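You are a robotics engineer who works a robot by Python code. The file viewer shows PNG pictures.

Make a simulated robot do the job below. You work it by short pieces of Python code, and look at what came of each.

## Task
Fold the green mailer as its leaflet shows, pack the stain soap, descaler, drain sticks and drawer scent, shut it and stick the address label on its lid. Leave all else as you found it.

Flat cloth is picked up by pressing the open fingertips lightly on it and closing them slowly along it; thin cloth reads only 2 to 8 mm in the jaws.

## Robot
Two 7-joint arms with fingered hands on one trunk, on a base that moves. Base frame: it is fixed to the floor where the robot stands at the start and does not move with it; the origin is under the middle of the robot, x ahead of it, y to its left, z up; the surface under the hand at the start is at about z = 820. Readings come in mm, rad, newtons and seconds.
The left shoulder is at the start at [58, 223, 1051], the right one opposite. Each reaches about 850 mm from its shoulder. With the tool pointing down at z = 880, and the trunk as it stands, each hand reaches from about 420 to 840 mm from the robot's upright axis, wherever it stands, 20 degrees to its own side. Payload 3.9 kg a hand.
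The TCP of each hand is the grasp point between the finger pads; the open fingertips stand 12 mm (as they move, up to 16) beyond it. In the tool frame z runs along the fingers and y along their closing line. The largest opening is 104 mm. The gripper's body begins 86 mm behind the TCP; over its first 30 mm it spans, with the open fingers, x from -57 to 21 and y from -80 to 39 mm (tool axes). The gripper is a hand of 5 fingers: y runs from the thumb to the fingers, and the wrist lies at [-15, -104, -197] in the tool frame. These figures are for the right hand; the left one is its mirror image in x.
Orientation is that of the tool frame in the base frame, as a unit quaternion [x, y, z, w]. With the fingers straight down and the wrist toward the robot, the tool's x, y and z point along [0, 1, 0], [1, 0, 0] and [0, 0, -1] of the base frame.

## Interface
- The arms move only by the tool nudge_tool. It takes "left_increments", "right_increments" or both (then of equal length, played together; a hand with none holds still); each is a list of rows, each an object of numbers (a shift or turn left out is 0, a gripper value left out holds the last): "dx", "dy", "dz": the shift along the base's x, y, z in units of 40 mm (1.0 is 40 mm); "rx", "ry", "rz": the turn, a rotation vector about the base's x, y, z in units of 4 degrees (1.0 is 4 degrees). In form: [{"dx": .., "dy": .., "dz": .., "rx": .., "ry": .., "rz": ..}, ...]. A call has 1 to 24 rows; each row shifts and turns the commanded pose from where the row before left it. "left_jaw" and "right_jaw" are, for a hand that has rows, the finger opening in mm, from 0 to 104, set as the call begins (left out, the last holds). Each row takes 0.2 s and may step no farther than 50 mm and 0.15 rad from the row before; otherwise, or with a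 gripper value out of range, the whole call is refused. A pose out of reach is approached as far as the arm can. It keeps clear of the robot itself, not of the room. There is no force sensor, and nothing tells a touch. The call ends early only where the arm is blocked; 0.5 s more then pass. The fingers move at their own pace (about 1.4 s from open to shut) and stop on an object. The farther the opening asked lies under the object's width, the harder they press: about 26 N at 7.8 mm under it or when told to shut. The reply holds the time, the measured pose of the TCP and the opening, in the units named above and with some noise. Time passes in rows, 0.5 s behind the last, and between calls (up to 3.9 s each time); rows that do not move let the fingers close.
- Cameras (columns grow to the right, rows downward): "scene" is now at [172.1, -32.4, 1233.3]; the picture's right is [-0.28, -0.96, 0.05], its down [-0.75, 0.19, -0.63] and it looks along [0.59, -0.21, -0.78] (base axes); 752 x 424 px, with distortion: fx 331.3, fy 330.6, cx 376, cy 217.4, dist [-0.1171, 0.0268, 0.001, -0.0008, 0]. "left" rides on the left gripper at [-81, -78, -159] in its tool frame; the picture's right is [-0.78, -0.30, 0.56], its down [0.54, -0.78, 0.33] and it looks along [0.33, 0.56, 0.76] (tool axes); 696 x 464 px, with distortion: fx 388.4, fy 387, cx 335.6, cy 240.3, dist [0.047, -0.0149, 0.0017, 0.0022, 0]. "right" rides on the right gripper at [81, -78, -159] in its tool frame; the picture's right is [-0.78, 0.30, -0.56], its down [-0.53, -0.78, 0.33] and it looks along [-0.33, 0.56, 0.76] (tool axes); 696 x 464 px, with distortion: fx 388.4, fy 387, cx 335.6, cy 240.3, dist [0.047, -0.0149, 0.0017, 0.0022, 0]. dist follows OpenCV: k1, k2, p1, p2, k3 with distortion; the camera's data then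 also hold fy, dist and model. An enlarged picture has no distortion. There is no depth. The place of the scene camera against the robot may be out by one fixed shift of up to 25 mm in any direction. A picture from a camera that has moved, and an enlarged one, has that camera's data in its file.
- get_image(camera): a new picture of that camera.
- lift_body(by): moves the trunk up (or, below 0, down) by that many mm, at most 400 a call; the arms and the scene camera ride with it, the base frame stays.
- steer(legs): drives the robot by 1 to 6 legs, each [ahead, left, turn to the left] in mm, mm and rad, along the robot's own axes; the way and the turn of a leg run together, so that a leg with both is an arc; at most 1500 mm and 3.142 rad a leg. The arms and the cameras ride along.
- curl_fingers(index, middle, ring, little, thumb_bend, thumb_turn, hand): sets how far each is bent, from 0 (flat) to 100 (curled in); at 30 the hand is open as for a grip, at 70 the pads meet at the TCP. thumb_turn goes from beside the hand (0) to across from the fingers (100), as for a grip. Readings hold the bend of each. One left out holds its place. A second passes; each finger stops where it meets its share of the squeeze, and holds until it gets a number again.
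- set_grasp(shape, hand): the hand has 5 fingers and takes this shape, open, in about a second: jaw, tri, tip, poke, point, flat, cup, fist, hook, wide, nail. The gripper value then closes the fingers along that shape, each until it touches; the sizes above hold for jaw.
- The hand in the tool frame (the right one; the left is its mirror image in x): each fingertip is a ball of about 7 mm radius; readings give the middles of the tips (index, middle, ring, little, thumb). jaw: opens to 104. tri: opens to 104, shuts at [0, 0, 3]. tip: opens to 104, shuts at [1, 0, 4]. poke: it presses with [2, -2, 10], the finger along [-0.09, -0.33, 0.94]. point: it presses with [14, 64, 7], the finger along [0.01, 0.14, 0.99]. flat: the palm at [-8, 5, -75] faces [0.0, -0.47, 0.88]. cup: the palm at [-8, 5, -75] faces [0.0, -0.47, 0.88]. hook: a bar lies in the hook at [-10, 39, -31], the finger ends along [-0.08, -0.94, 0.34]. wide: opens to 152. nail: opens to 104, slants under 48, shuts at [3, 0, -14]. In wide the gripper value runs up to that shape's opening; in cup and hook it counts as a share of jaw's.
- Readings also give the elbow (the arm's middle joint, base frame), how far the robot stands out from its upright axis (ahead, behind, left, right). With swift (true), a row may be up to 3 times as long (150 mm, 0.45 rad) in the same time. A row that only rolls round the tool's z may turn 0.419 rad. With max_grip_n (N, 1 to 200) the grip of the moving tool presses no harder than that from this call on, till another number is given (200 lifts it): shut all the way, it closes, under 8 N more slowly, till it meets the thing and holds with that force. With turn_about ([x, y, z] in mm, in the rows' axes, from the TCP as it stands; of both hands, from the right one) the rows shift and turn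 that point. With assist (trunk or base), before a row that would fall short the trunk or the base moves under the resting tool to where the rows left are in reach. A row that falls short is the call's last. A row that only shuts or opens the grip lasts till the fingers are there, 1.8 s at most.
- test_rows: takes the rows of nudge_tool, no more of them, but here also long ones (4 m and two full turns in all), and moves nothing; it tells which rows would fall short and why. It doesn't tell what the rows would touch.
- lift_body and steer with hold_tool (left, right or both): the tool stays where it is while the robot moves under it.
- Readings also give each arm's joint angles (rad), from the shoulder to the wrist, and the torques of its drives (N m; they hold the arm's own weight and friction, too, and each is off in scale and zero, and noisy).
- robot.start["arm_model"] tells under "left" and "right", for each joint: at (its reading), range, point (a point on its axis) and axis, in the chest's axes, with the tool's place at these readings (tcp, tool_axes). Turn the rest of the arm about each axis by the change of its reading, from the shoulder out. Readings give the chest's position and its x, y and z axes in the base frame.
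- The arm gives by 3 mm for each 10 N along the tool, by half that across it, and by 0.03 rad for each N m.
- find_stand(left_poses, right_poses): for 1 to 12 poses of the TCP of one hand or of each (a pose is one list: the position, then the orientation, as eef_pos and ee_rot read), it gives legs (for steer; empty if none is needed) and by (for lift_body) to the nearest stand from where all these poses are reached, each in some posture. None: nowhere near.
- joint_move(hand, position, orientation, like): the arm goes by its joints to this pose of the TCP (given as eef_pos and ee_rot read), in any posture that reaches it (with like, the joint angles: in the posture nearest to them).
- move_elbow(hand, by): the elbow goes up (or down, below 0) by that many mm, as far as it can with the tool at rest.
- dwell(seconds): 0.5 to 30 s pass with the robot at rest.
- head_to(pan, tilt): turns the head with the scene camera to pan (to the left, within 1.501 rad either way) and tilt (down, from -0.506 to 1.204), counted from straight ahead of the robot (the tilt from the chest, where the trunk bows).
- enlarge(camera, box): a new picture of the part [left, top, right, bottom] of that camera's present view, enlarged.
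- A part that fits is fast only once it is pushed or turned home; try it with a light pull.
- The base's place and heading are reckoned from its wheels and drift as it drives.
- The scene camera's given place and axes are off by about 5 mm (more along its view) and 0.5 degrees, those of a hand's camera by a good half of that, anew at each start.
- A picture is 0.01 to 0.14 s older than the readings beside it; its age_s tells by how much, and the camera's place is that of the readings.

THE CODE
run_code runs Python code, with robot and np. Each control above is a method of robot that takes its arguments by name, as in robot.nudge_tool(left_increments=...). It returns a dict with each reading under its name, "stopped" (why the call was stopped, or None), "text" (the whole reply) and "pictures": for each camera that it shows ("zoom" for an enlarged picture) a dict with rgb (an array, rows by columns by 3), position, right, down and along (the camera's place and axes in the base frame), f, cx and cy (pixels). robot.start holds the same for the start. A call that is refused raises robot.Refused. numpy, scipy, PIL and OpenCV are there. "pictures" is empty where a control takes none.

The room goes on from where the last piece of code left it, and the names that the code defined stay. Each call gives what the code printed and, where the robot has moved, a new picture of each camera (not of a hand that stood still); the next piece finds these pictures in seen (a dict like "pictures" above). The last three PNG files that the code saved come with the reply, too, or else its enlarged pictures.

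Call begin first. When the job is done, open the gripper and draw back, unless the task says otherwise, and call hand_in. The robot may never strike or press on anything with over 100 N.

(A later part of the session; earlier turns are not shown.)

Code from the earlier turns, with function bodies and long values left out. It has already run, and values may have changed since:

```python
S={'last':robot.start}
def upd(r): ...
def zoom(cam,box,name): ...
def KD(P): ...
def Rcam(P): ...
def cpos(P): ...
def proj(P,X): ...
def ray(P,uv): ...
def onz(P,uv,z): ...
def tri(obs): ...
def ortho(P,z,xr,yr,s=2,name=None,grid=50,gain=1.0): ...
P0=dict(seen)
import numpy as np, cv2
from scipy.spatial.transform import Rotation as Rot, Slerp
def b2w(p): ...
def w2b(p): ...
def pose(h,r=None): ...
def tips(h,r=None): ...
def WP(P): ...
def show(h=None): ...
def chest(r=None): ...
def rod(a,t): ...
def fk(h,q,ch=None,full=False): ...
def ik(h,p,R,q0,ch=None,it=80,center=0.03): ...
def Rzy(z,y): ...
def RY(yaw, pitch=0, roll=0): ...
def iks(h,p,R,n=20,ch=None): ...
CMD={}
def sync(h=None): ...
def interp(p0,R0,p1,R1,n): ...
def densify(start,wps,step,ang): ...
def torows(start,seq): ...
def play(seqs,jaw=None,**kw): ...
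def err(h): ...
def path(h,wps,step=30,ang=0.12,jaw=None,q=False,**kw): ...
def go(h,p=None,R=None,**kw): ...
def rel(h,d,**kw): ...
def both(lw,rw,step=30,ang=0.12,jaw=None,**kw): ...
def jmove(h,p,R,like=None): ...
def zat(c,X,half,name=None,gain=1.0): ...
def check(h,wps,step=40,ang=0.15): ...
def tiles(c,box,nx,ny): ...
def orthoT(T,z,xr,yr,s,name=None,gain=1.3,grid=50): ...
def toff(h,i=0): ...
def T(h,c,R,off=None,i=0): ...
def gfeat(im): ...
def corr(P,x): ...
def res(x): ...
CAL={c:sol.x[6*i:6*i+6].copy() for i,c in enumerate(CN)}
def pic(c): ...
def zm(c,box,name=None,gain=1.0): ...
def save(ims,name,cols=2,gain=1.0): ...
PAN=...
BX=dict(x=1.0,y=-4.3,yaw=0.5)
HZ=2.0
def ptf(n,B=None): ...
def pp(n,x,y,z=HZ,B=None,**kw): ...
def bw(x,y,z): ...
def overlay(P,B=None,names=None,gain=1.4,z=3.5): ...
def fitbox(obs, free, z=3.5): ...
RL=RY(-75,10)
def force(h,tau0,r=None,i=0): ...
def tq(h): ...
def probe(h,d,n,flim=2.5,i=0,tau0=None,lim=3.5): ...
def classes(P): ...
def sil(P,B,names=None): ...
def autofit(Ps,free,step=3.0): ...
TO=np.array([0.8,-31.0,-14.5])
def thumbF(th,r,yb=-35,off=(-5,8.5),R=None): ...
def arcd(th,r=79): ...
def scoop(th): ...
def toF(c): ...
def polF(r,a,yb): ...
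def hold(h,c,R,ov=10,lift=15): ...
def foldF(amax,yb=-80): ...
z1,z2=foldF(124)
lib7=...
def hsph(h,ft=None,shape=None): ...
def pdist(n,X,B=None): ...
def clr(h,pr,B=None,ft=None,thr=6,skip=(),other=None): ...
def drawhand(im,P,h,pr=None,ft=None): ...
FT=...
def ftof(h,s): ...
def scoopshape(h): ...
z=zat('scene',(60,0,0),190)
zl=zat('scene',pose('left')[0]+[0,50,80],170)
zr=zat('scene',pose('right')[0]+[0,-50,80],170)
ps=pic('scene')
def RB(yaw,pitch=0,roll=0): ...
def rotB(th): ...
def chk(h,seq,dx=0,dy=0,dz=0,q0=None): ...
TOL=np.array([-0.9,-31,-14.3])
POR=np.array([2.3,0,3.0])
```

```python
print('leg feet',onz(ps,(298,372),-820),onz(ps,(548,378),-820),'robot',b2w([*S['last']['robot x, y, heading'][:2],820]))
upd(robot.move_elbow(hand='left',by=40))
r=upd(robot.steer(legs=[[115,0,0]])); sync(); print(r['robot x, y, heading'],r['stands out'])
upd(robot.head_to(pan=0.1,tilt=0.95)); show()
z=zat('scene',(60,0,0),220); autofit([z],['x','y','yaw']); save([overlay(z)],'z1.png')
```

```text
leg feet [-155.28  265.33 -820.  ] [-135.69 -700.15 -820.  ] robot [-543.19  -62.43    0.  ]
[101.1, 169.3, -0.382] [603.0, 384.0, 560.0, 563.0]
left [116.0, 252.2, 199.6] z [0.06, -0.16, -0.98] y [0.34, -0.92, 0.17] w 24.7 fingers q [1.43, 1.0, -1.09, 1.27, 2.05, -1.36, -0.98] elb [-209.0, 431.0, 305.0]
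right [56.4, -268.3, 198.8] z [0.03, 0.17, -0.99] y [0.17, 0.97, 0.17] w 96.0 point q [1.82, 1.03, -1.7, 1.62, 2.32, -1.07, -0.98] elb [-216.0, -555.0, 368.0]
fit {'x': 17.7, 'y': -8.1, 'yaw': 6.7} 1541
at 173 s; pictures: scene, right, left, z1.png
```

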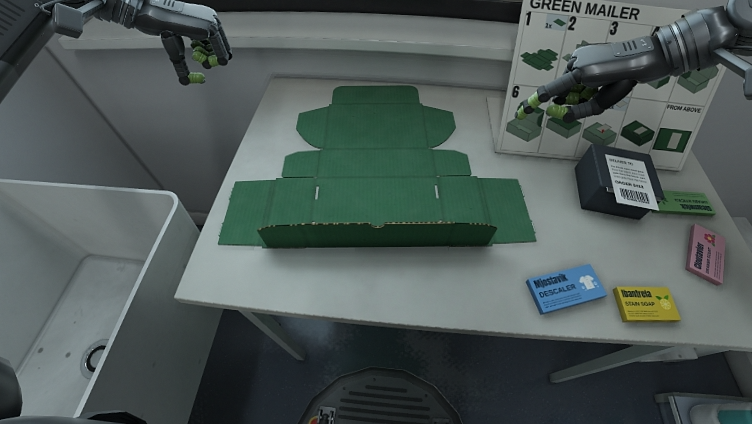

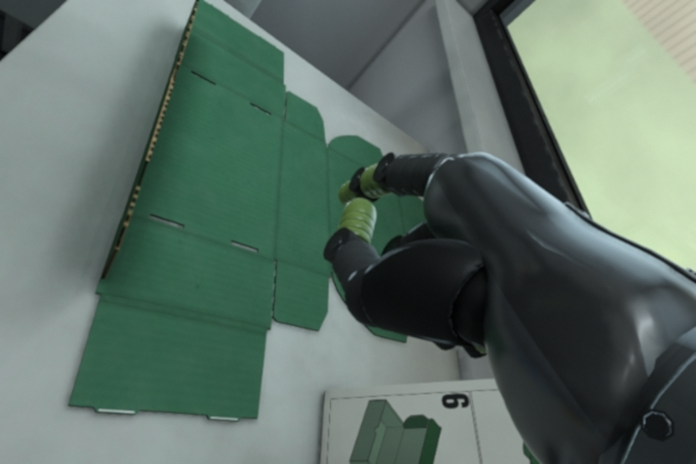

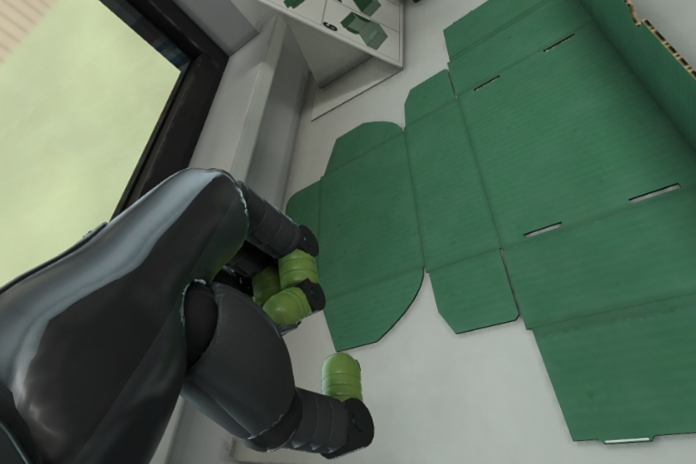

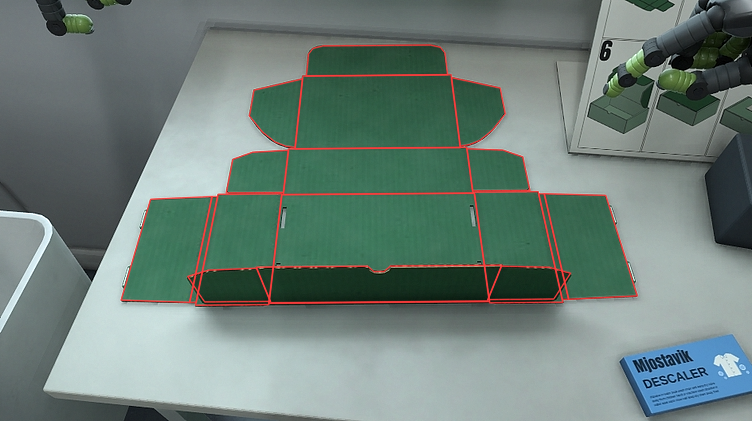

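```python
lib8=r'''
SINK=[((-20,350,55),(-540,352,55)),((-20,350,55),(-20,900,55))]
def sinkclr(h,q=None):
    q=np.array(S['last'][h+'_joint angles']) if q is None else q; _,_,pts,_=fk(h,q,None,True); best=1e9
    for a,b,r in ((pts[1],pts[3],62),(pts[3],pts[5],52)):
        X=a+(b-a)*np.linspace(0,1,12)[:,None]
        for s0,s1 in SINK:
            s0=np.array(s0,float);s1=np.array(s1,float);u=s1-s0; t=np.clip((X-s0)@u/(u@u),0,1); best=min(best,(np.linalg.norm(X-s0-t[:,None]*u,axis=1)-r).min())
    return round(best)
def bitestart(h,e,n,R,Fp=6,back=17):
    TO_=np.array([0.9 if h=='right' else -0.9,-31,-14.4]); e=np.array(e,float); e[2]=0; n=np.array(n,float)
    c=e-n*back
    path(h,[T(h,c+[0,0,45],R,TO_)],q=True); path(h,[T(h,c+[0,0,15],R,TO_)],step=10,q=True); path(h,[T(h,c+[0,0,7.7],R,TO_)],step=3,q=True)
    rel(h,n*3,q=True); t0=tq(h); print('tip',tips(h)[4].round(1),'edge',e.round(1))
    for k in range(9):
        rel(h,n*2.5,q=True); F=force(h,t0,i=4); print(' ahead %.1f z %.1f'%((tips(h)[4]-e)@n,tips(h)[4][2]),F.round(1))
        if -F@n>Fp: break
    return t0
def scooper(h,n,r,Rf):
    NO_=np.array([0.9 if h=='right' else -0.9,-25,-6.4]); c0=CMD[h][0]+CMD[h][1].apply(NO_); n=np.array(n,float)
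    def f(th,extra=0,pmax=28):
        t=np.radians(th); d=n*(r*(1-np.cos(t)))+[0,0,r*np.sin(t)]; ph=min(pmax,np.degrees(np.arcsin(np.clip((d[2]-2.5)/34,0,0.9))))
        return T(h,c0+d+extra*(n*np.cos(t)-[0,0,np.sin(t)]),Rf(3+ph),NO_)
    return f
def bd(x,y,z=0): return ptf('base')[0]@np.array([x,y,z],float)
'''
open('lib8.py','w').write(lib8); exec(lib8)
upd(robot.set_grasp(shape='poke',hand='right'))
RH=RB(35,15); hp=T('right',bw(195,35,8),RH,POR); lp=T('left',bw(235,185,9),RB(-68,3),TOL)
print(clr('right',hp,ft=ftof('right','poke'),other=lp)); print(clr('left',T('left',bw(235,160,45),RB(-68,31),TOL),other=hp))
check('right',[T('right',bw(195,35,120),RH,POR),hp]); check('left',[lp])
path('right',[T('right',bw(195,35,120),RH,POR)]); hold('right',bw(195,35,3.5),RH,ov=12)
tauL=bitestart('left',bw(235,179,0),bd(0,-1),RB(-68,3),Fp=5.5)
print(sinkclr('left')); show()
zat('left',tips('left')[4],150,'z1.png',1.2)
```

```text
lid:f0tip-3 table:f0tip+1

 ok margin 0.46 lowest elbow 205 q [ 1.21  0.09 -1.35  1.01  0.9  -0.61  0.29]
 ok margin 0.06 lowest elbow 235 q [ 1.35  0.23 -0.9   0.13  1.64 -1.19 -1.41]
right at [209.5, 47.7, 123.6] err ([1.2, 0.5, 0.7], 0.2) w 0.0 elb [-74.0, -292.0, 386.0]
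right holds at [210.1  50.5   9.5] F [-3.5 -4.6 20.1]
tip [227.9 209.2   8.5] edge [230.2 197.1   0. ]
 ahead -10.0 z 7.6 [-0.7  0.4  0.5]
 ahead -8.3 z 7.3 [-0.4 -0.1 -0.1]
 ahead -6.0 z 8.5 [-0.4 -0.2  1. ]
 ahead -4.3 z 7.0 [-0.6  3.   1.9]
 ahead -5.4 z 7.3 [-2.2  5.1  3. ]
 ahead -3.1 z 8.5 [-2.8  7.8  3.8]
150
left [246.5, 171.4, -2.9] z [0.02, -0.04, -1.0] y [0.48, -0.87, 0.05] w 26.0 fingers q [1.3, 0.18, -0.04, 0.18, 0.78, -1.26, -1.4] elb [-88.0, 225.0, 250.0]
right [210.5, 49.0, 13.7] z [0.21, 0.19, -0.96] y [0.72, 0.64, 0.28] w 0.0 poke q [1.56, 0.04, -2.05, 1.01, 1.1, -0.27, 0.79] elb [-70.0, -277.0, 298.0]
at 193 s; pictures: scene, right, left, z1.png
```

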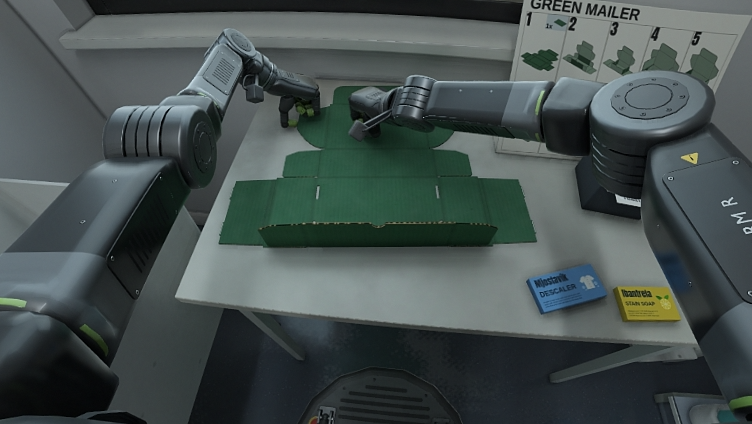

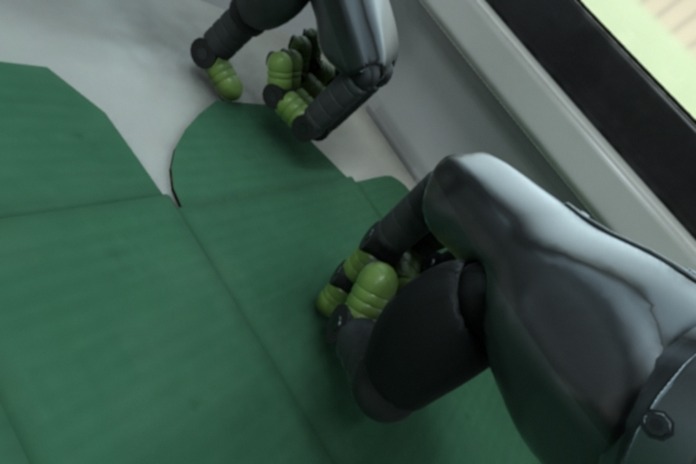

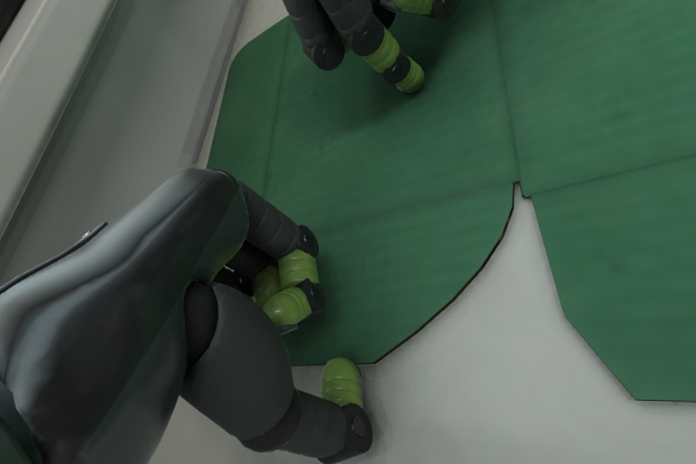

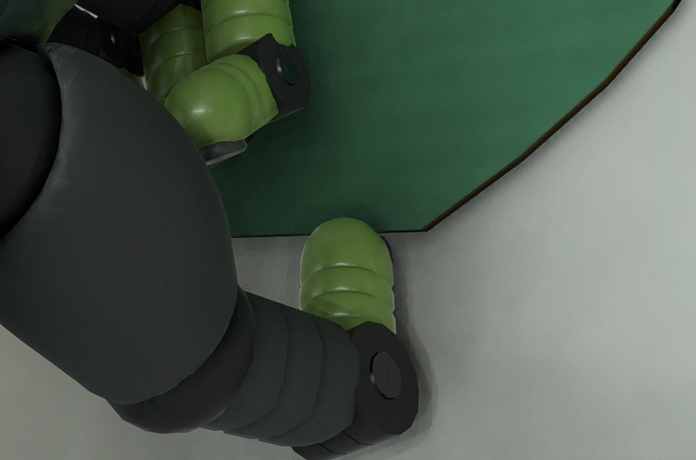

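```python
f=scooper('left',bd(0,-1),69,lambda ph:RB(-68,ph)); ims=[]
check('left',[f(t,pmax=33) for t in (5,10,15,20,30,40)])
for ths in ((2.5,5,7.5,10),(12,14,16,18,20),(24,28,32),(36,40)):
    path('left',[f(t,pmax=33) for t in ths],step=3.5,ang=0.05,q=True); print(ths,tips('left')[4],toff('left',4),sinkclr('left'))
    ims.append(zat('right',tips('left')[4],110))
save(ims,'z1.png',gain=1.4)
```

```text
ok margin 0.28 lowest elbow 173 q [ 1.04  0.26  0.08  0.56  1.34 -1.35 -1.51]
(2.5, 5, 7.5, 10) [228.96 195.71  17.8 ] [ -0.9 -30.4 -15.1] 99
(12, 14, 16, 18, 20) [230.22 193.93  27.01] [ -0.9 -30.4 -15.1] 69
(24, 28, 32) [230.31 187.41  38.8 ] [ -0.9 -30.4 -15.1] 75
(36, 40) [231.98 182.15  48.6 ] [ -0.9 -30.4 -15.1] 80
at 200 s; pictures: scene, left, z1.png
```

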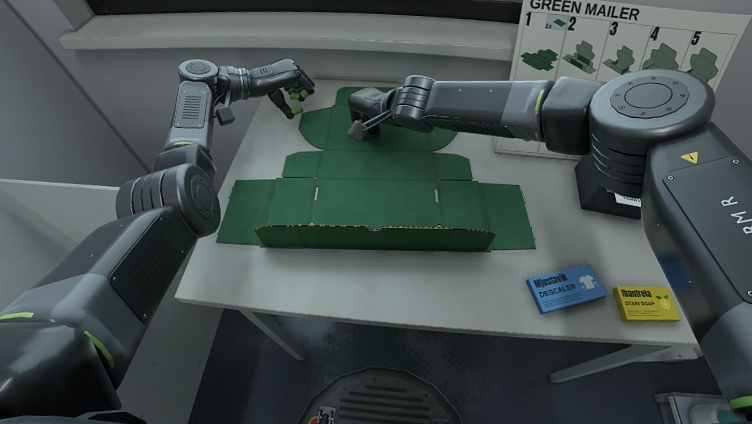

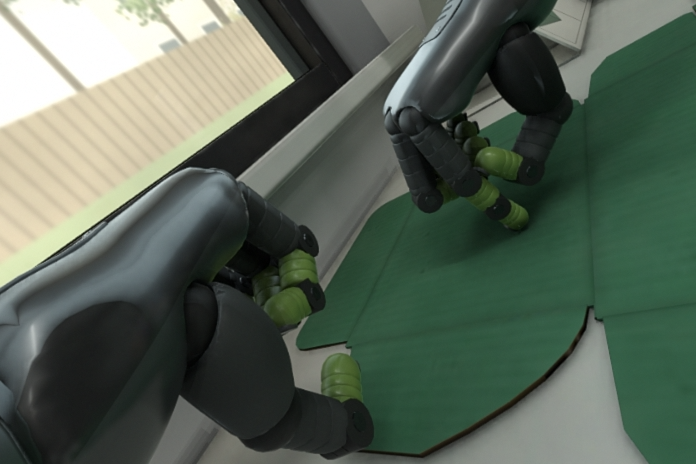

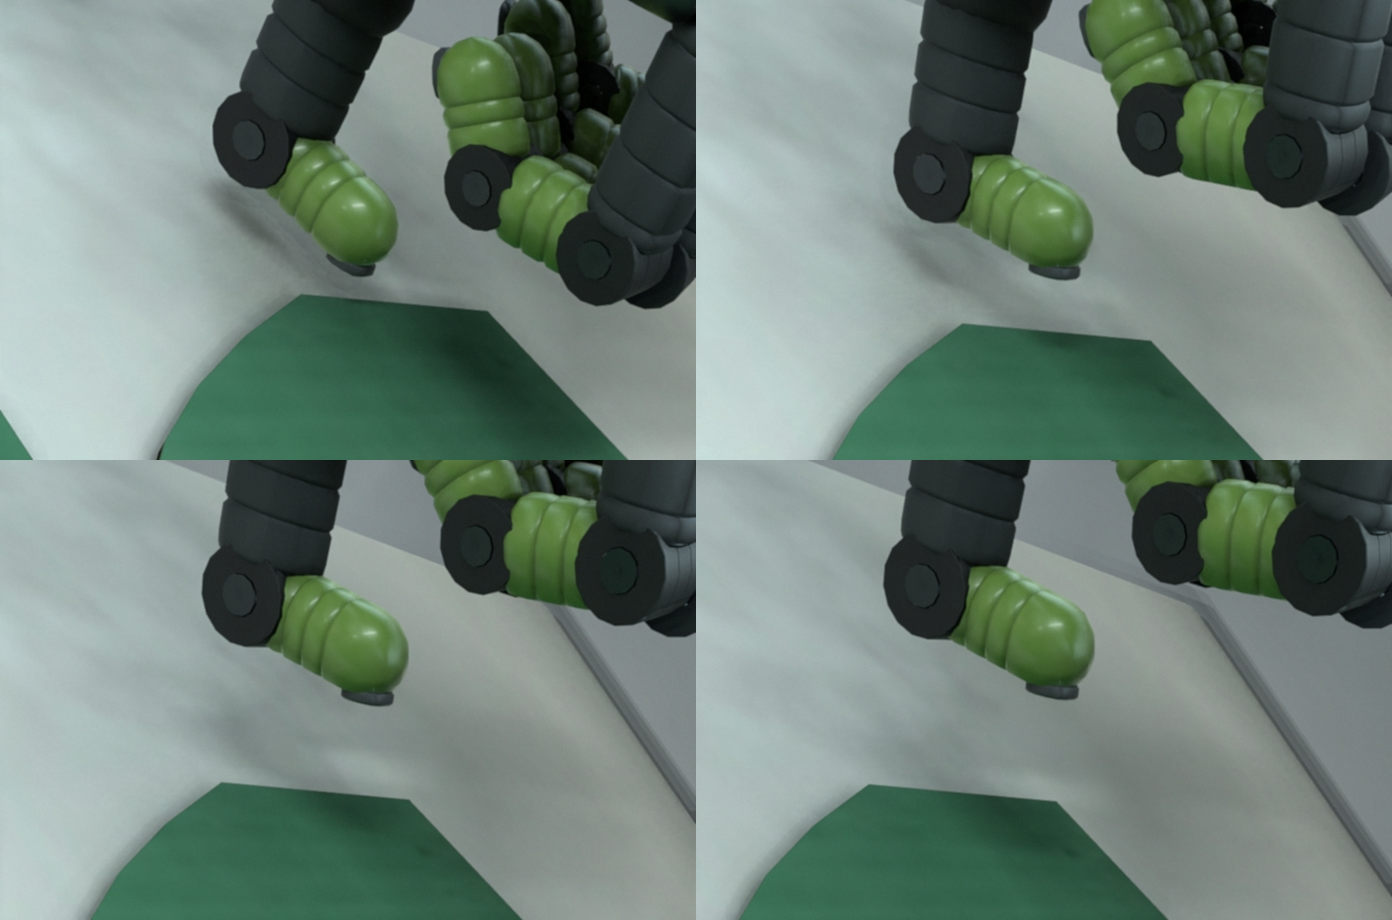

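```python
rel('left',(-15,25,25),q=True); rel('right',(0,0,30),q=True)
z=zat('scene',(60,0,0),220); autofit([z],['x','y','yaw'])
RH=RB(30,25); hp=T('right',bw(262,25,8),RH,POR)
print(clr('left',T('left',bw(235,160,45),RB(-68,35),TOL),other=hp)); 
assert check('right',[hp])
hold('right',bw(262,25,3.5),RH,ov=12)
tauL=bitestart('left',bw(235,179,0),bd(0,-1),RB(-68,3),Fp=5.5)
f=scooper('left',bd(0,-1),69,lambda ph:RB(-68,ph)); ims=[]
for ths in ((2.5,5,7.5,10),(12,14,16,18,20)):
    path('left',[f(t,extra=min(2.5,t*0.25),pmax=33) for t in ths],step=3.5,ang=0.05,q=True); print(ths,tips('left')[4],toff('left',4),sinkclr('left'))
    ims.append(zat('right',tips('left')[4],110))
save(ims,'z1.png',gain=1.4)
```

```text
fit {'x': 11.4, 'y': -6.0, 'yaw': 4.8} 2128

 ok margin 0.4 lowest elbow 233 q [ 1.33  0.03 -1.66  0.78  0.77 -0.26  0.72]
right holds at [271.   40.2   5.1] F [-0.6 -1.1 13.1]
tip [228.4 205.   19.8] edge [230.6 192.    0. ]
 ahead -9.5 z 18.5 [ 1.1 -0.3 -1.7]
 ahead -8.4 z 19.4 [ 0.3  0.1 -0.5]
 ahead -5.0 z 18.6 [ 0.6 -0.7 -1.1]
 ahead -1.5 z 18.4 [ 0.7 -0.1 -1.1]
 ahead 1.2 z 17.5 [ 0.2 -0.1  0.3]
 ahead 2.7 z 19.4 [ 0.2  0.1 -0.9]
 ahead 6.5 z 17.7 [ 0.8 -0.3 -1.5]
 ahead 9.2 z 18.1 [ 0.8 -0.8 -2.1]
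 ahead 10.8 z 18.6 [0.5 0.1 0. ]
(2.5, 5, 7.5, 10) [230.58 179.82  27.97] [ -0.9 -30.4 -15.1] 111
(12, 14, 16, 18, 20) [230.38 178.59  36.39] [ -0.9 -30.4 -15.1] 81
at 218 s; pictures: scene, right, left, z1.png
```

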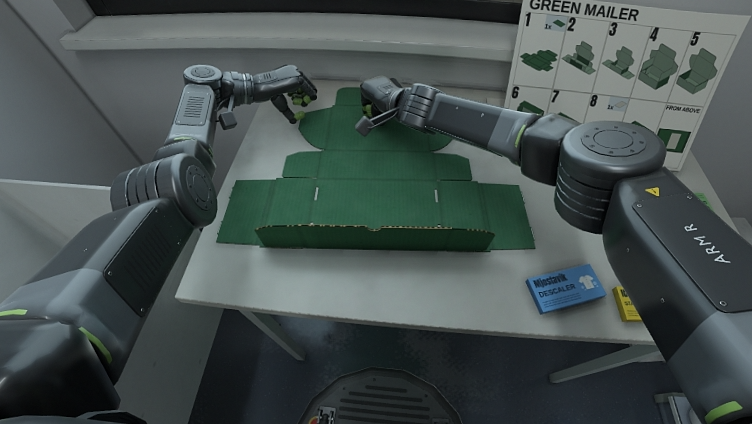

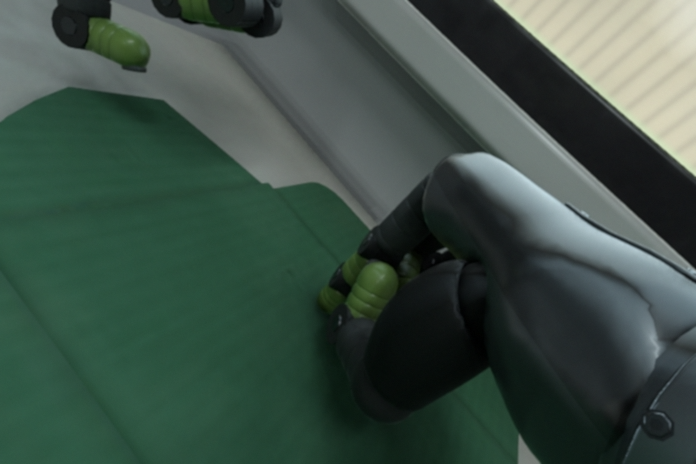

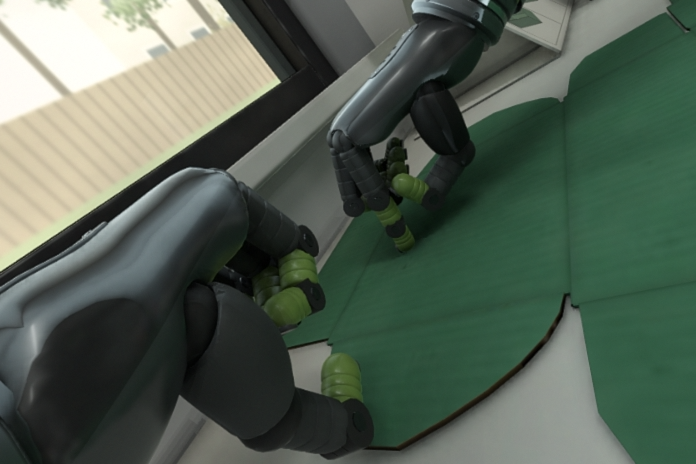

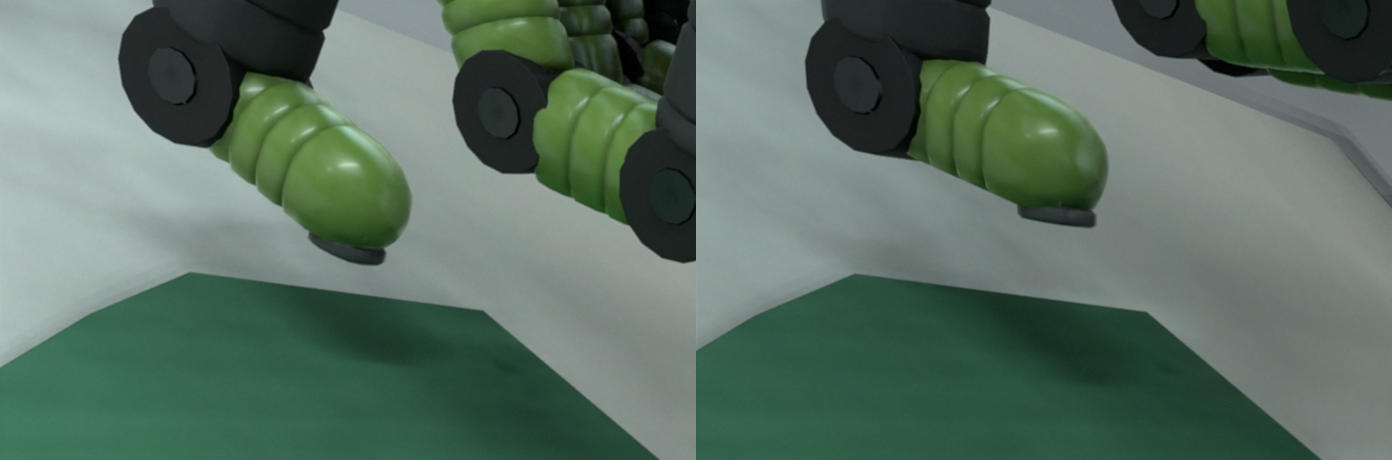

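```python
print(err('left'),err('right')); print(chest()[0]); r=S['last']; print(r['text'])
r=upd(robot.dwell(seconds=1)); print(err('left'),err('right'),r['right_fingertips'],r['right_bend'])
```

```text
([0.1, -1.1, 9.9], 0.6) ([0.7, 1.2, 11.0], 0.7)
[-439.85  -57.77  335.1 ]
time: 217.9
left_eef_pos: [804.3, 111.2, 862.2]
left_ee_rot: [0.949, 0.046, 0.013, 0.311]
left_grip_width: 24.6
left_shape: fingers
left_bend: [95.0, 95.0, 95.0, 95.0, 39.0, 100.0]
left_fingertips: [[-5.5, -12.4, -48.8], [9.7, -11.4, -48.5], [24.8, -14.5, -53.9], [35.1, -13.3, -60.9], [-0.9, -30.4, -15.1]]
left_joint angles: [1.096, 0.22, 0.291, 0.428, 1.145, -1.403, -1.613]
left_joint torques: [19.75, 2.21, -0.46, 5.73, 1.24, -0.03, 0.02]
left_elbow: [503.9, 332.9, 1006.3]
right_eef_pos: [786.6, -0.0, 832.2]
right_ee_rot: [0.605, 0.765, 0.175, 0.136]
right_grip_width: 0.0
right_shape: poke
right_bend: [71.0, 93.0, 95.0, 96.0, 100.0, 100.0]
right_fingertips: [[2.0, 1.1, 2.8], [-8.8, -4.0, -47.0], [-24.9, -7.3, -55.2], [-37.5, -7.4, -62.4], [6.6, -3.9, -41.4]]
right_joint angles: [1.382, 0.002, -1.831, 0.752, 0.735, -0.195, 0.927]
right_joint torques: [11.53, 0.21, 1.4, 0.02, -0.15, -0.9, -0.22]
right_elbow: [346.6, -152.1, 1066.5]
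left joints allow a turn about the tool's z of: [0.0, -3.142]
trunk travel left (down, up): [-269.0, 123.0]
robot x, y, heading: [101.0, 169.4, -0.382]
stands out: [734.0, 384.0, 450.0, 281.0]
chest position: [90.1, 173.5, 1155.1]
chest axes: [[0.9279, -0.3688, -0.0552], [0.3694, 0.9293, -0.0006], [0.0515, -0.0199, 0.9985]]
head pan, tilt: [0.099, 0.949]
([0.0, -1.3, 10.2], 0.4) ([1.5, 0.5, 9.1], 0.6) [[2.4, 0.0, 2.4], [-8.8, -4.0, -47.0], [-24.9, -7.3, -55.2], [-37.5, -7.4, -62.4], [6.6, -3.9, -41.4]] [71.0, 93.0, 95.0, 96.0, 100.0, 100.0]
at 219 s; pictures: scene
```

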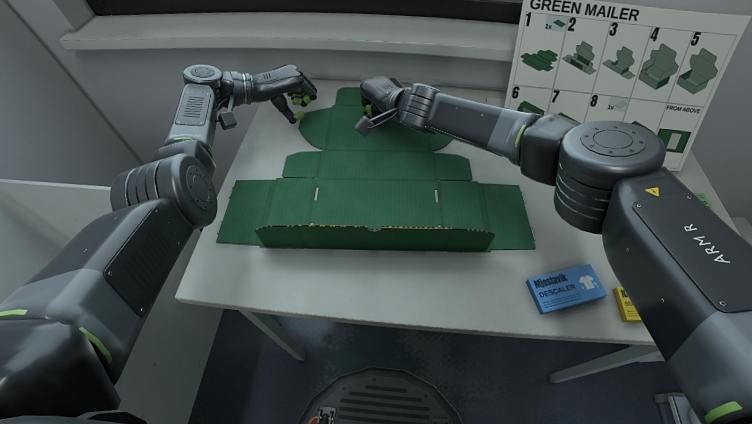

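```python
lib9=r'''
def settle(h,tol=1.0):
    tgt=CMD[h]; ps_=[pose(h)[0]]; rs=[pose(h)[1]]
    rel(h,(0,0,0),q=True); ps_.append(pose(h)[0]); rs.append(pose(h)[1]); rel(h,(0,0,0),q=True); ps_.append(pose(h)[0]); rs.append(pose(h)[1])
    m=np.mean(ps_[1:],0); Rm=Rot.concatenate(rs[1:]).mean(); e=m-tgt[0]; ea=np.degrees((Rm*tgt[1].inv()).magnitude())
    if np.linalg.norm(e)>tol or ea>1:
        print(h,'rebased',e.round(1),round(ea,1)); CMD[h]=(m,Rm if ea>1 else tgt[1]); go(h,tgt[0],tgt[1],q=True)
def hold(h,c,R,ov=10,lift=15):
    c=np.array(c,float); PO_=np.array([-2.3 if h=='left' else 2.3,0,3.0])
    path(h,[T(h,c+[0,0,7+lift],R,PO_)],q=True); settle(h); t0=tq(h); path(h,[T(h,c+[0,0,7-ov],R,PO_)],step=6,q=True)
    print(h,'holds at',tips(h)[0].round(1),'F',force(h,t0).round(1))
def bitestart(h,e,n,R,Fp=6,back=17,zc=7.7):
    TO_=np.array([0.9 if h=='right' else -0.9,-31,-14.4]); e=np.array(e,float); e[2]=0; n=np.array(n,float)
    c=e-n*back
    path(h,[T(h,c+[0,0,45],R,TO_)],q=True); path(h,[T(h,c+[0,0,18],R,TO_)],step=10,q=True); settle(h); path(h,[T(h,c+[0,0,zc],R,TO_)],step=3,q=True)
    rel(h,n*3,q=True); t0=tq(h); print('tip',tips(h)[4].round(1),'edge',e.round(1))
    for k in range(9):
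        rel(h,n*2.5,q=True); F=force(h,t0,i=4); print(' ahead %.1f z %.1f'%((tips(h)[4]-e)@n,tips(h)[4][2]),F.round(1))
        if -F@n>Fp: return t0
    raise RuntimeError('no bite')
'''
open('lib9.py','w').write(lib9); exec(lib9)
sync('left')
tauL=bitestart('left',bw(235,179,0),bd(0,-1),RB(-68,3),Fp=5.5)
f=scooper('left',bd(0,-1),69,lambda ph:RB(-68,ph)); ims=[]
for ths in ((2.5,5,7.5,10),(12,14,16,18,20)):
    path('left',[f(t,extra=min(2.5,t*0.25),pmax=33) for t in ths],step=3.5,ang=0.05,q=True); print(ths,tips('left')[4],toff('left',4),sinkclr('left'),err('left'))
    ims.append(zat('right',tips('left')[4],110))
save(ims,'z1.png',gain=1.4)
```

```text
left rebased [-2.3 -1.5 -0.2] 0.4
tip [225.5 203.9   9.2] edge [230.6 192.    0. ]
 ahead -10.0 z 8.6 [ 0.8  0.  -1.6]
 ahead -7.6 z 8.2 [-0.1  0.2 -0.2]
 ahead -5.6 z 8.3 [-0.   0.3 -1.4]
 ahead -3.5 z 8.7 [-1.   2.8  1.9]
 ahead -4.3 z 8.5 [-1.5  3.8  1.5]
 ahead -2.1 z 8.0 [-1.1  5.6  1.5]
(2.5, 5, 7.5, 10) [228.2  192.29  16.75] [  0.3 -31.5 -14.3] 97 ([-2.8, 2.2, -0.2], 0.4)
(12, 14, 16, 18, 20) [228.97 191.09  25.74] [  0.3 -31.5 -14.3] 70 ([-1.8, 2.8, 0.2], 0.5)
at 237 s; pictures: scene, left, z1.png
```

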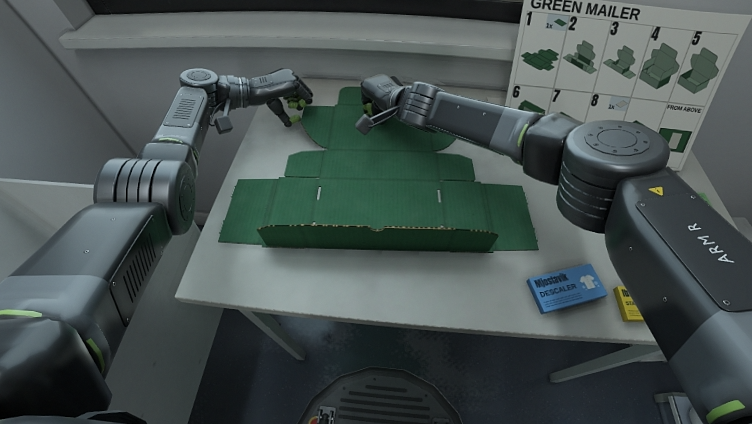

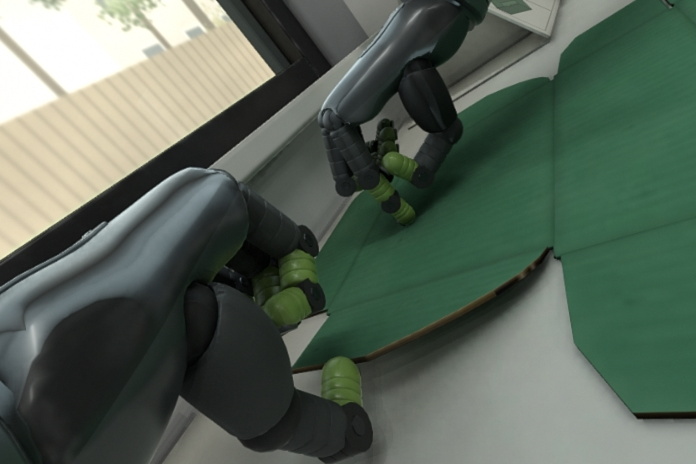

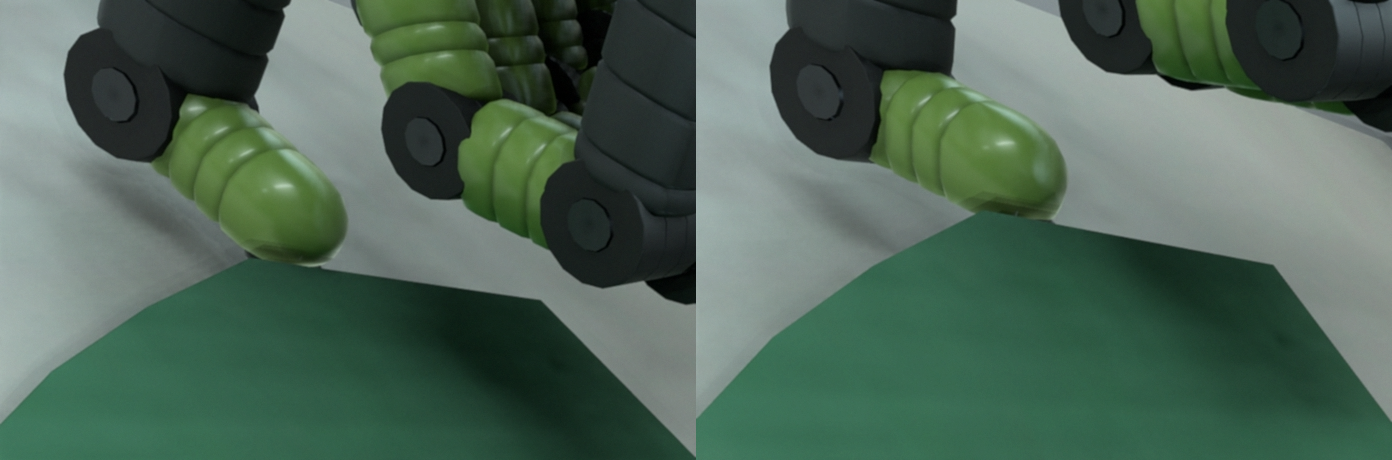

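```python
ims=[]
for ths in ((23,26,29),(32,35),(38,41)):
    path('left',[f(t,extra=2.5+(t-20)*0.08,pmax=min(40,33+(t-20)*0.7)) for t in ths],step=3.5,ang=0.05,q=True); print(ths,tips('left')[4],toff('left',4),sinkclr('left'),err('left'))
    ims.append(zat('right',tips('left')[4],110))
ims.append(zat('left',tips('left')[4],130))
save(ims,'z1.png',gain=1.4)
```

```text
(23, 26, 29) [229.4  187.63  34.97] [  0.3 -31.5 -14.3] 63 ([-1.7, 4.1, 1.5], 0.4)
(32, 35) [227.62 183.14  42.18] [  0.2 -30.8 -15. ] 62 ([-3.7, 3.8, 2.4], 0.1)
(38, 41) [228.18 179.21  47.9 ] [  0.2 -30.8 -15. ] 63 ([-3.5, 4.3, 2.9], 0.3)
at 240 s; pictures: scene, left, z1.png
```

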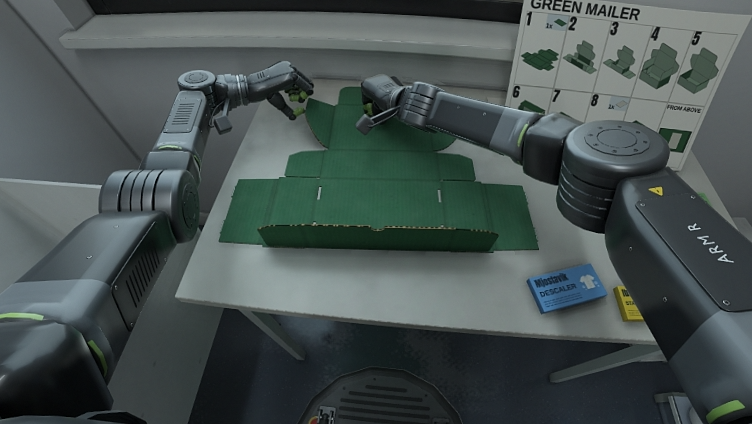

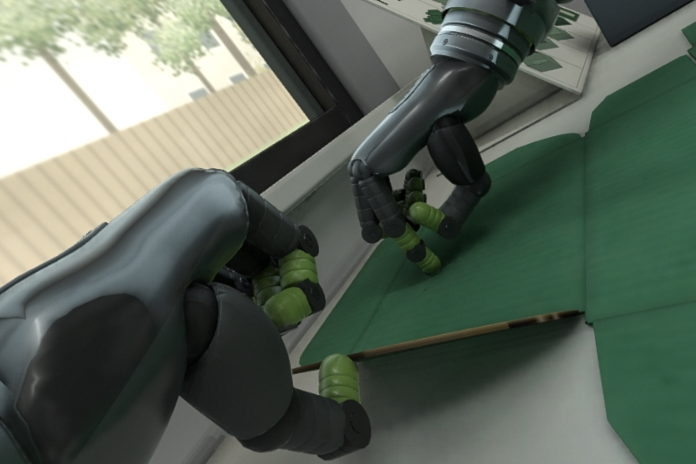

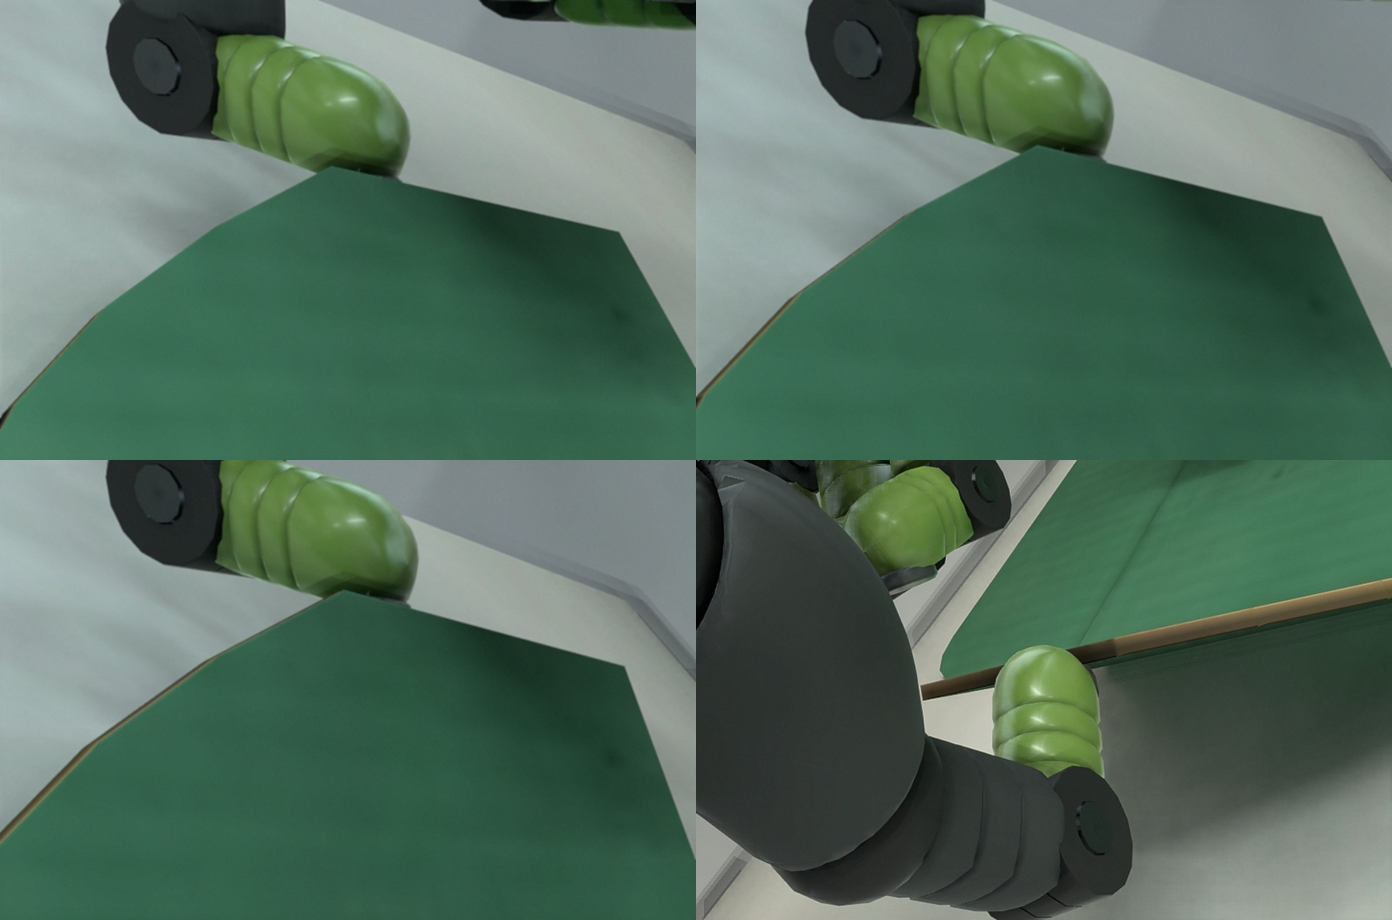

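```python
path('left',[f(t,extra=4.2,pmax=40-(t-41)*0.7) for t in (45,49,53,57)],step=3.5,ang=0.05,q=True); print(tips('left')[4])
ims=[zat('right',tips('left')[4],130)]
path('left',[f(t,extra=e,pmax=28) for t,e in ((50,3),(40,0),(30,-4),(24,-10),(20,-18))],step=6,ang=0.05,q=True); upd(robot.dwell(seconds=1))
ims+=[zat('right',tips('left')[4],130),zat('left',tips('left')[4]+[0,-15,-10],200)]
z=zat('scene',(200,100,0),110); autofit([zat('scene',(60,0,0),220)],['x','y','yaw']); ims.append(overlay(z,dict(BX,Wl=13),gain=1))
save(ims,'z1.png',gain=1.4)
```

```text
[229.46 161.84  62.09]
fit {'x': 11.3, 'y': -10.0, 'yaw': 4.6} 3798
at 246 s; pictures: scene, left, z1.png
```

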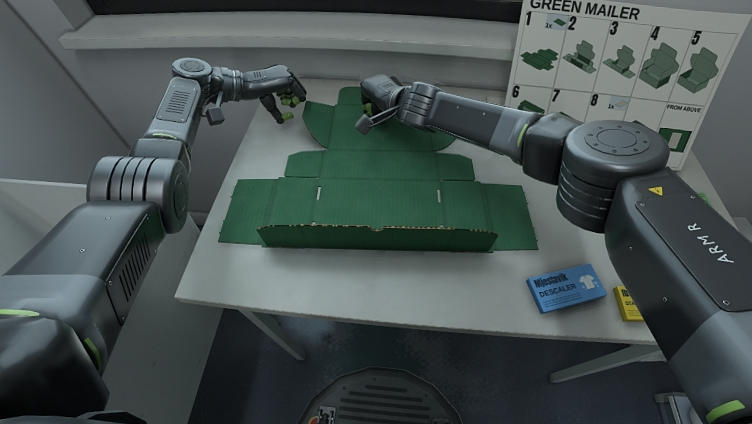

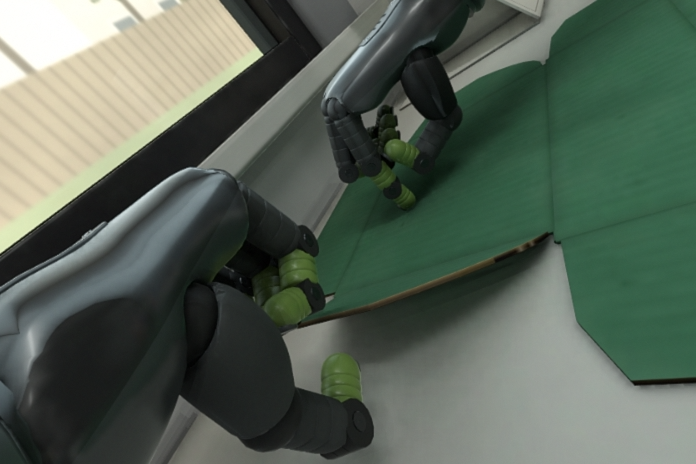

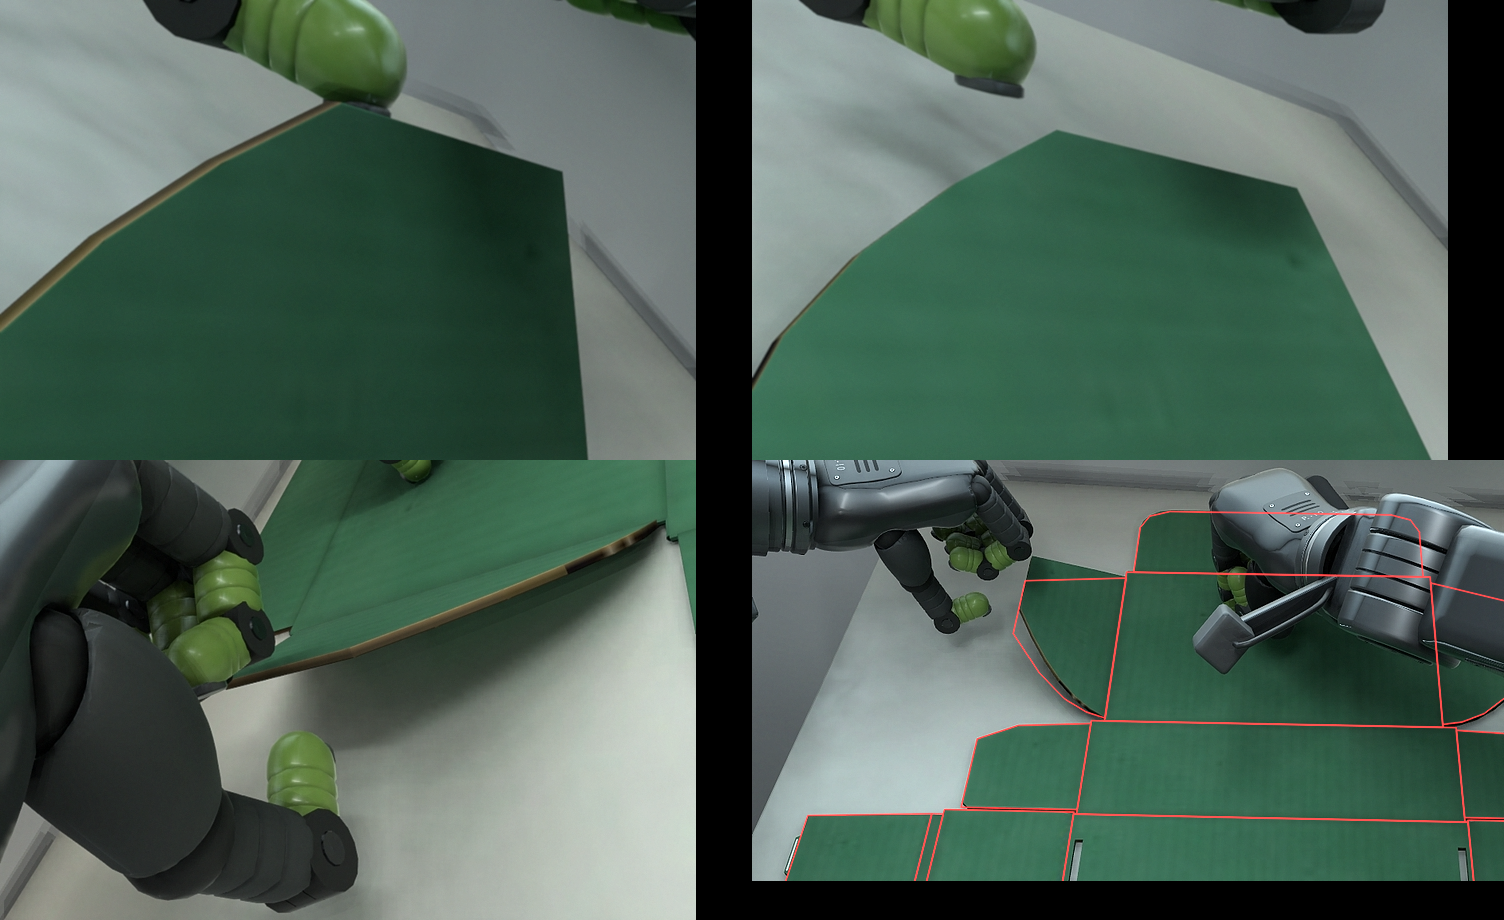

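```python
fitbox([(z,'Wl',(273,179),(1031-752,557-460)),(z,'Wl',(219,179),(1019-752,609-460))],['Wl'])
RH=RB(80,15); hp=T('right',bw(-5,-45,8),RH,POR)
def lidpose(th,lidx=None):
    lidx=np.interp(th,[0,30,90],[0,10,18]) if lidx is None else lidx
    B=dict(BX,B=th,lid=lidx,Wl=BX['Wl']+np.interp(th,[0,30],[8,15]))
    c=pp('Wl',222,152,-8.5,B); pit=np.interp(th,[0,20],[6,15])
    return T('left',c,rotB((th+lidx)*0.85)*RB(-72,pit),TOL),B
for th in (0,10,20,40,60,75,90):
    pr,B=lidpose(th); print(th,pr[0].round(),clr('left',pr,B,other=hp),'|',clr('right',hp,B))
print(chk('left',[lidpose(t)[0] for t in (0,20,40,60,75,90)],q0=S['last']['left_joint angles']))
```

```text
{'Wl': 30.9} res [ 0.6 -0.2  0.6  0.8]
0 [234. 127.   9.] Wl:th-1,thtip+1 | base:f0tip-1 table:f0tip+2
10 [228. 125.  44.] Wl:thtip+1,th+2 | base:f0tip-1 table:f0tip+2
20 [215. 123.  77.] Wl:thtip+1,th+5,f2+6 | base:f0tip-1 table:f0tip+2
40 [174. 119. 123.] Wl:thtip+1,f2+4,th+5 | base:f0tip-1 table:f0tip+2
60 [124. 115. 148.] Wl:thtip+1,f2+2,f3+3 | base:f0tip-1 table:f0tip+2
75 [ 83. 111. 154.] Fel:cam-10 Wl:thtip+1,f2+1,f3+2 | base:f0tip-1 table:f0tip+2
90 [ 42. 108. 149.] Fel:cam-2 Sl:cam+2 Pl:cam+3 Il:cam+3 Wl:f2+0,f3+0,thtip+1 table:cam-2 | base:f0tip-1 table:f0tip+2
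0.42/217 0.89/145 0.80/116 0.54/100 0.43/54 0.34/4
at 246 s; pictures: none, as the robot has not moved
```

```python
PL=ftof('left','point')
def lidpose(th):
    lidx=np.interp(th,[0,30,90],[0,5,12])
    B=dict(BX,B=th,lid=lidx,Wl=np.interp(th,[0,30,90],[50,50,42]))
    c=pp('Wl',np.interp(th,[0,90],[205,195]),np.interp(th,[0,30],[136,130]),-6.5,B); pit=np.interp(th,[0,20,60],[20,32,30])
    return T('left',c,RB(np.interp(th,[0,80],[-72,-88]),pit),PL[0]),B
for th in (0,10,20,40,60,75,90,105):
    pr,B=lidpose(th); print(th,pr[0].round(),clr('left',pr,B,ft=PL,other=hp),'|',clr('right',hp,B))
print(chk('left',[lidpose(t)[0] for t in (0,20,40,60,75,90,105)],q0=S['last']['left_joint angles']))
```

```text
0 [195. 197.  -2.] Wl:f0-8,f0tip+0 | base:f0tip-1 table:f0tip+2
10 [192. 194.  14.] Wl:f0-6,f0tip+0 | base:f0tip-1 table:f0tip+2
20 [185. 189.  28.] Wl:f0-4,f0tip+0 | base:f0tip-1 table:f0tip+2
40 [161. 187.  63.] Wl:f0-1,f0tip+0 | base:f0tip-1 table:f0tip+2
60 [127. 184.  85.] Wl:f0tip+0,f0+2 | base:f0tip-1 table:f0tip+2
75 [ 99. 182.  92.] Wl:f0tip+0,f0+6 | base:f0tip-1 table:f0tip+2
90 [ 69. 180.  90.] Wl:f0tip+0 | base:f0tip-1 table:f0tip+2
105 [ 39. 177.  82.] Wl:f0tip+0 | base:f0tip-1 lid:palm-7 Wr:wrist-23,palm-5 table:f0tip+2
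0.63/166 0.53/163 0.50/161 0.49/162 0.49/159 0.51/150 0.55/139
at 246 s; pictures: none, as the robot has not moved
```

```python
rel('left',(-10,45,35),q=True); upd(robot.set_grasp(shape='point',hand='left')); upd(robot.dwell(seconds=1))
rel('right',(0,0,30),q=True); settle('right'); rel('right',(-20,0,80),q=True)
path('right',[T('right',bw(-5,-40,130),RH,POR)])
hold('right',bw(-5,-40,3.5),RH,ov=12)
PL=np.array(S['last']['left_fingertips']); print(PL)
def lidpose(th):
    lidx=np.interp(th,[0,30,90],[0,5,12])
    B=dict(BX,B=th,lid=lidx,Wl=np.interp(th,[0,10,30,90],[36,45,48,42]))
    c=pp('Wl',np.interp(th,[0,90],[208,195]),np.interp(th,[0,10,40],[150,146,130]),-6.5,B); pit=np.interp(th,[0,20,60],[22,34,30])
    return T('left',c,RB(np.interp(th,[0,80],[-72,-88]),pit),PL[0]),B
p,R=lidpose(0)[0]
path('left',[(p+bd(-10,55,25),R)]); settle('left'); path('left',[(p+bd(-5,35,-3),R),(p,R)],step=8)
print(tips('left'),sinkclr('left'))
zat('scene',(200,120,0),110,'z1.png',1.4)
```

```text
right rebased [ 0.1  0.5 -1.2] 0.2
right at [10.6, -51.8, 132.7] err ([-1.2, -0.5, -0.2], 0.3) w 0.0 elb [-134.0, -379.0, 498.0]
right rebased [1.7 0.9 1.9] 0.2
right holds at [  8.8 -49.9   8.4] F [-0.1 -0.  20.7]
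[[-15.1  62.8  -0.8]
 [ 10.7  -7.8 -56.2]
 [ 25.1 -10.  -63.4]
 [ 37.4 -10.1 -66.2]
 [-18.2  30.7 -26.8]]
left at [183.1, 267.8, 17.4] err ([-1.0, 0.9, -1.9], 0.3) w 95.9 elb [-151.0, 324.0, 188.0]
left rebased [-0.9  0.5 -1.4] 0.3
left at [196.5, 210.4, -2.9] err ([-2.0, -2.5, 2.8], 0.3) w 0.0 elb [-146.0, 292.0, 172.0]
[[205.45 151.65  19.41]
 [195.41 240.55  46.32]
 [206.89 250.41  52.23]
 [217.82 256.15  54.84]
 [186.54 186.37  33.38]] 54
at 265 s; pictures: scene, right, left, z1.png
```

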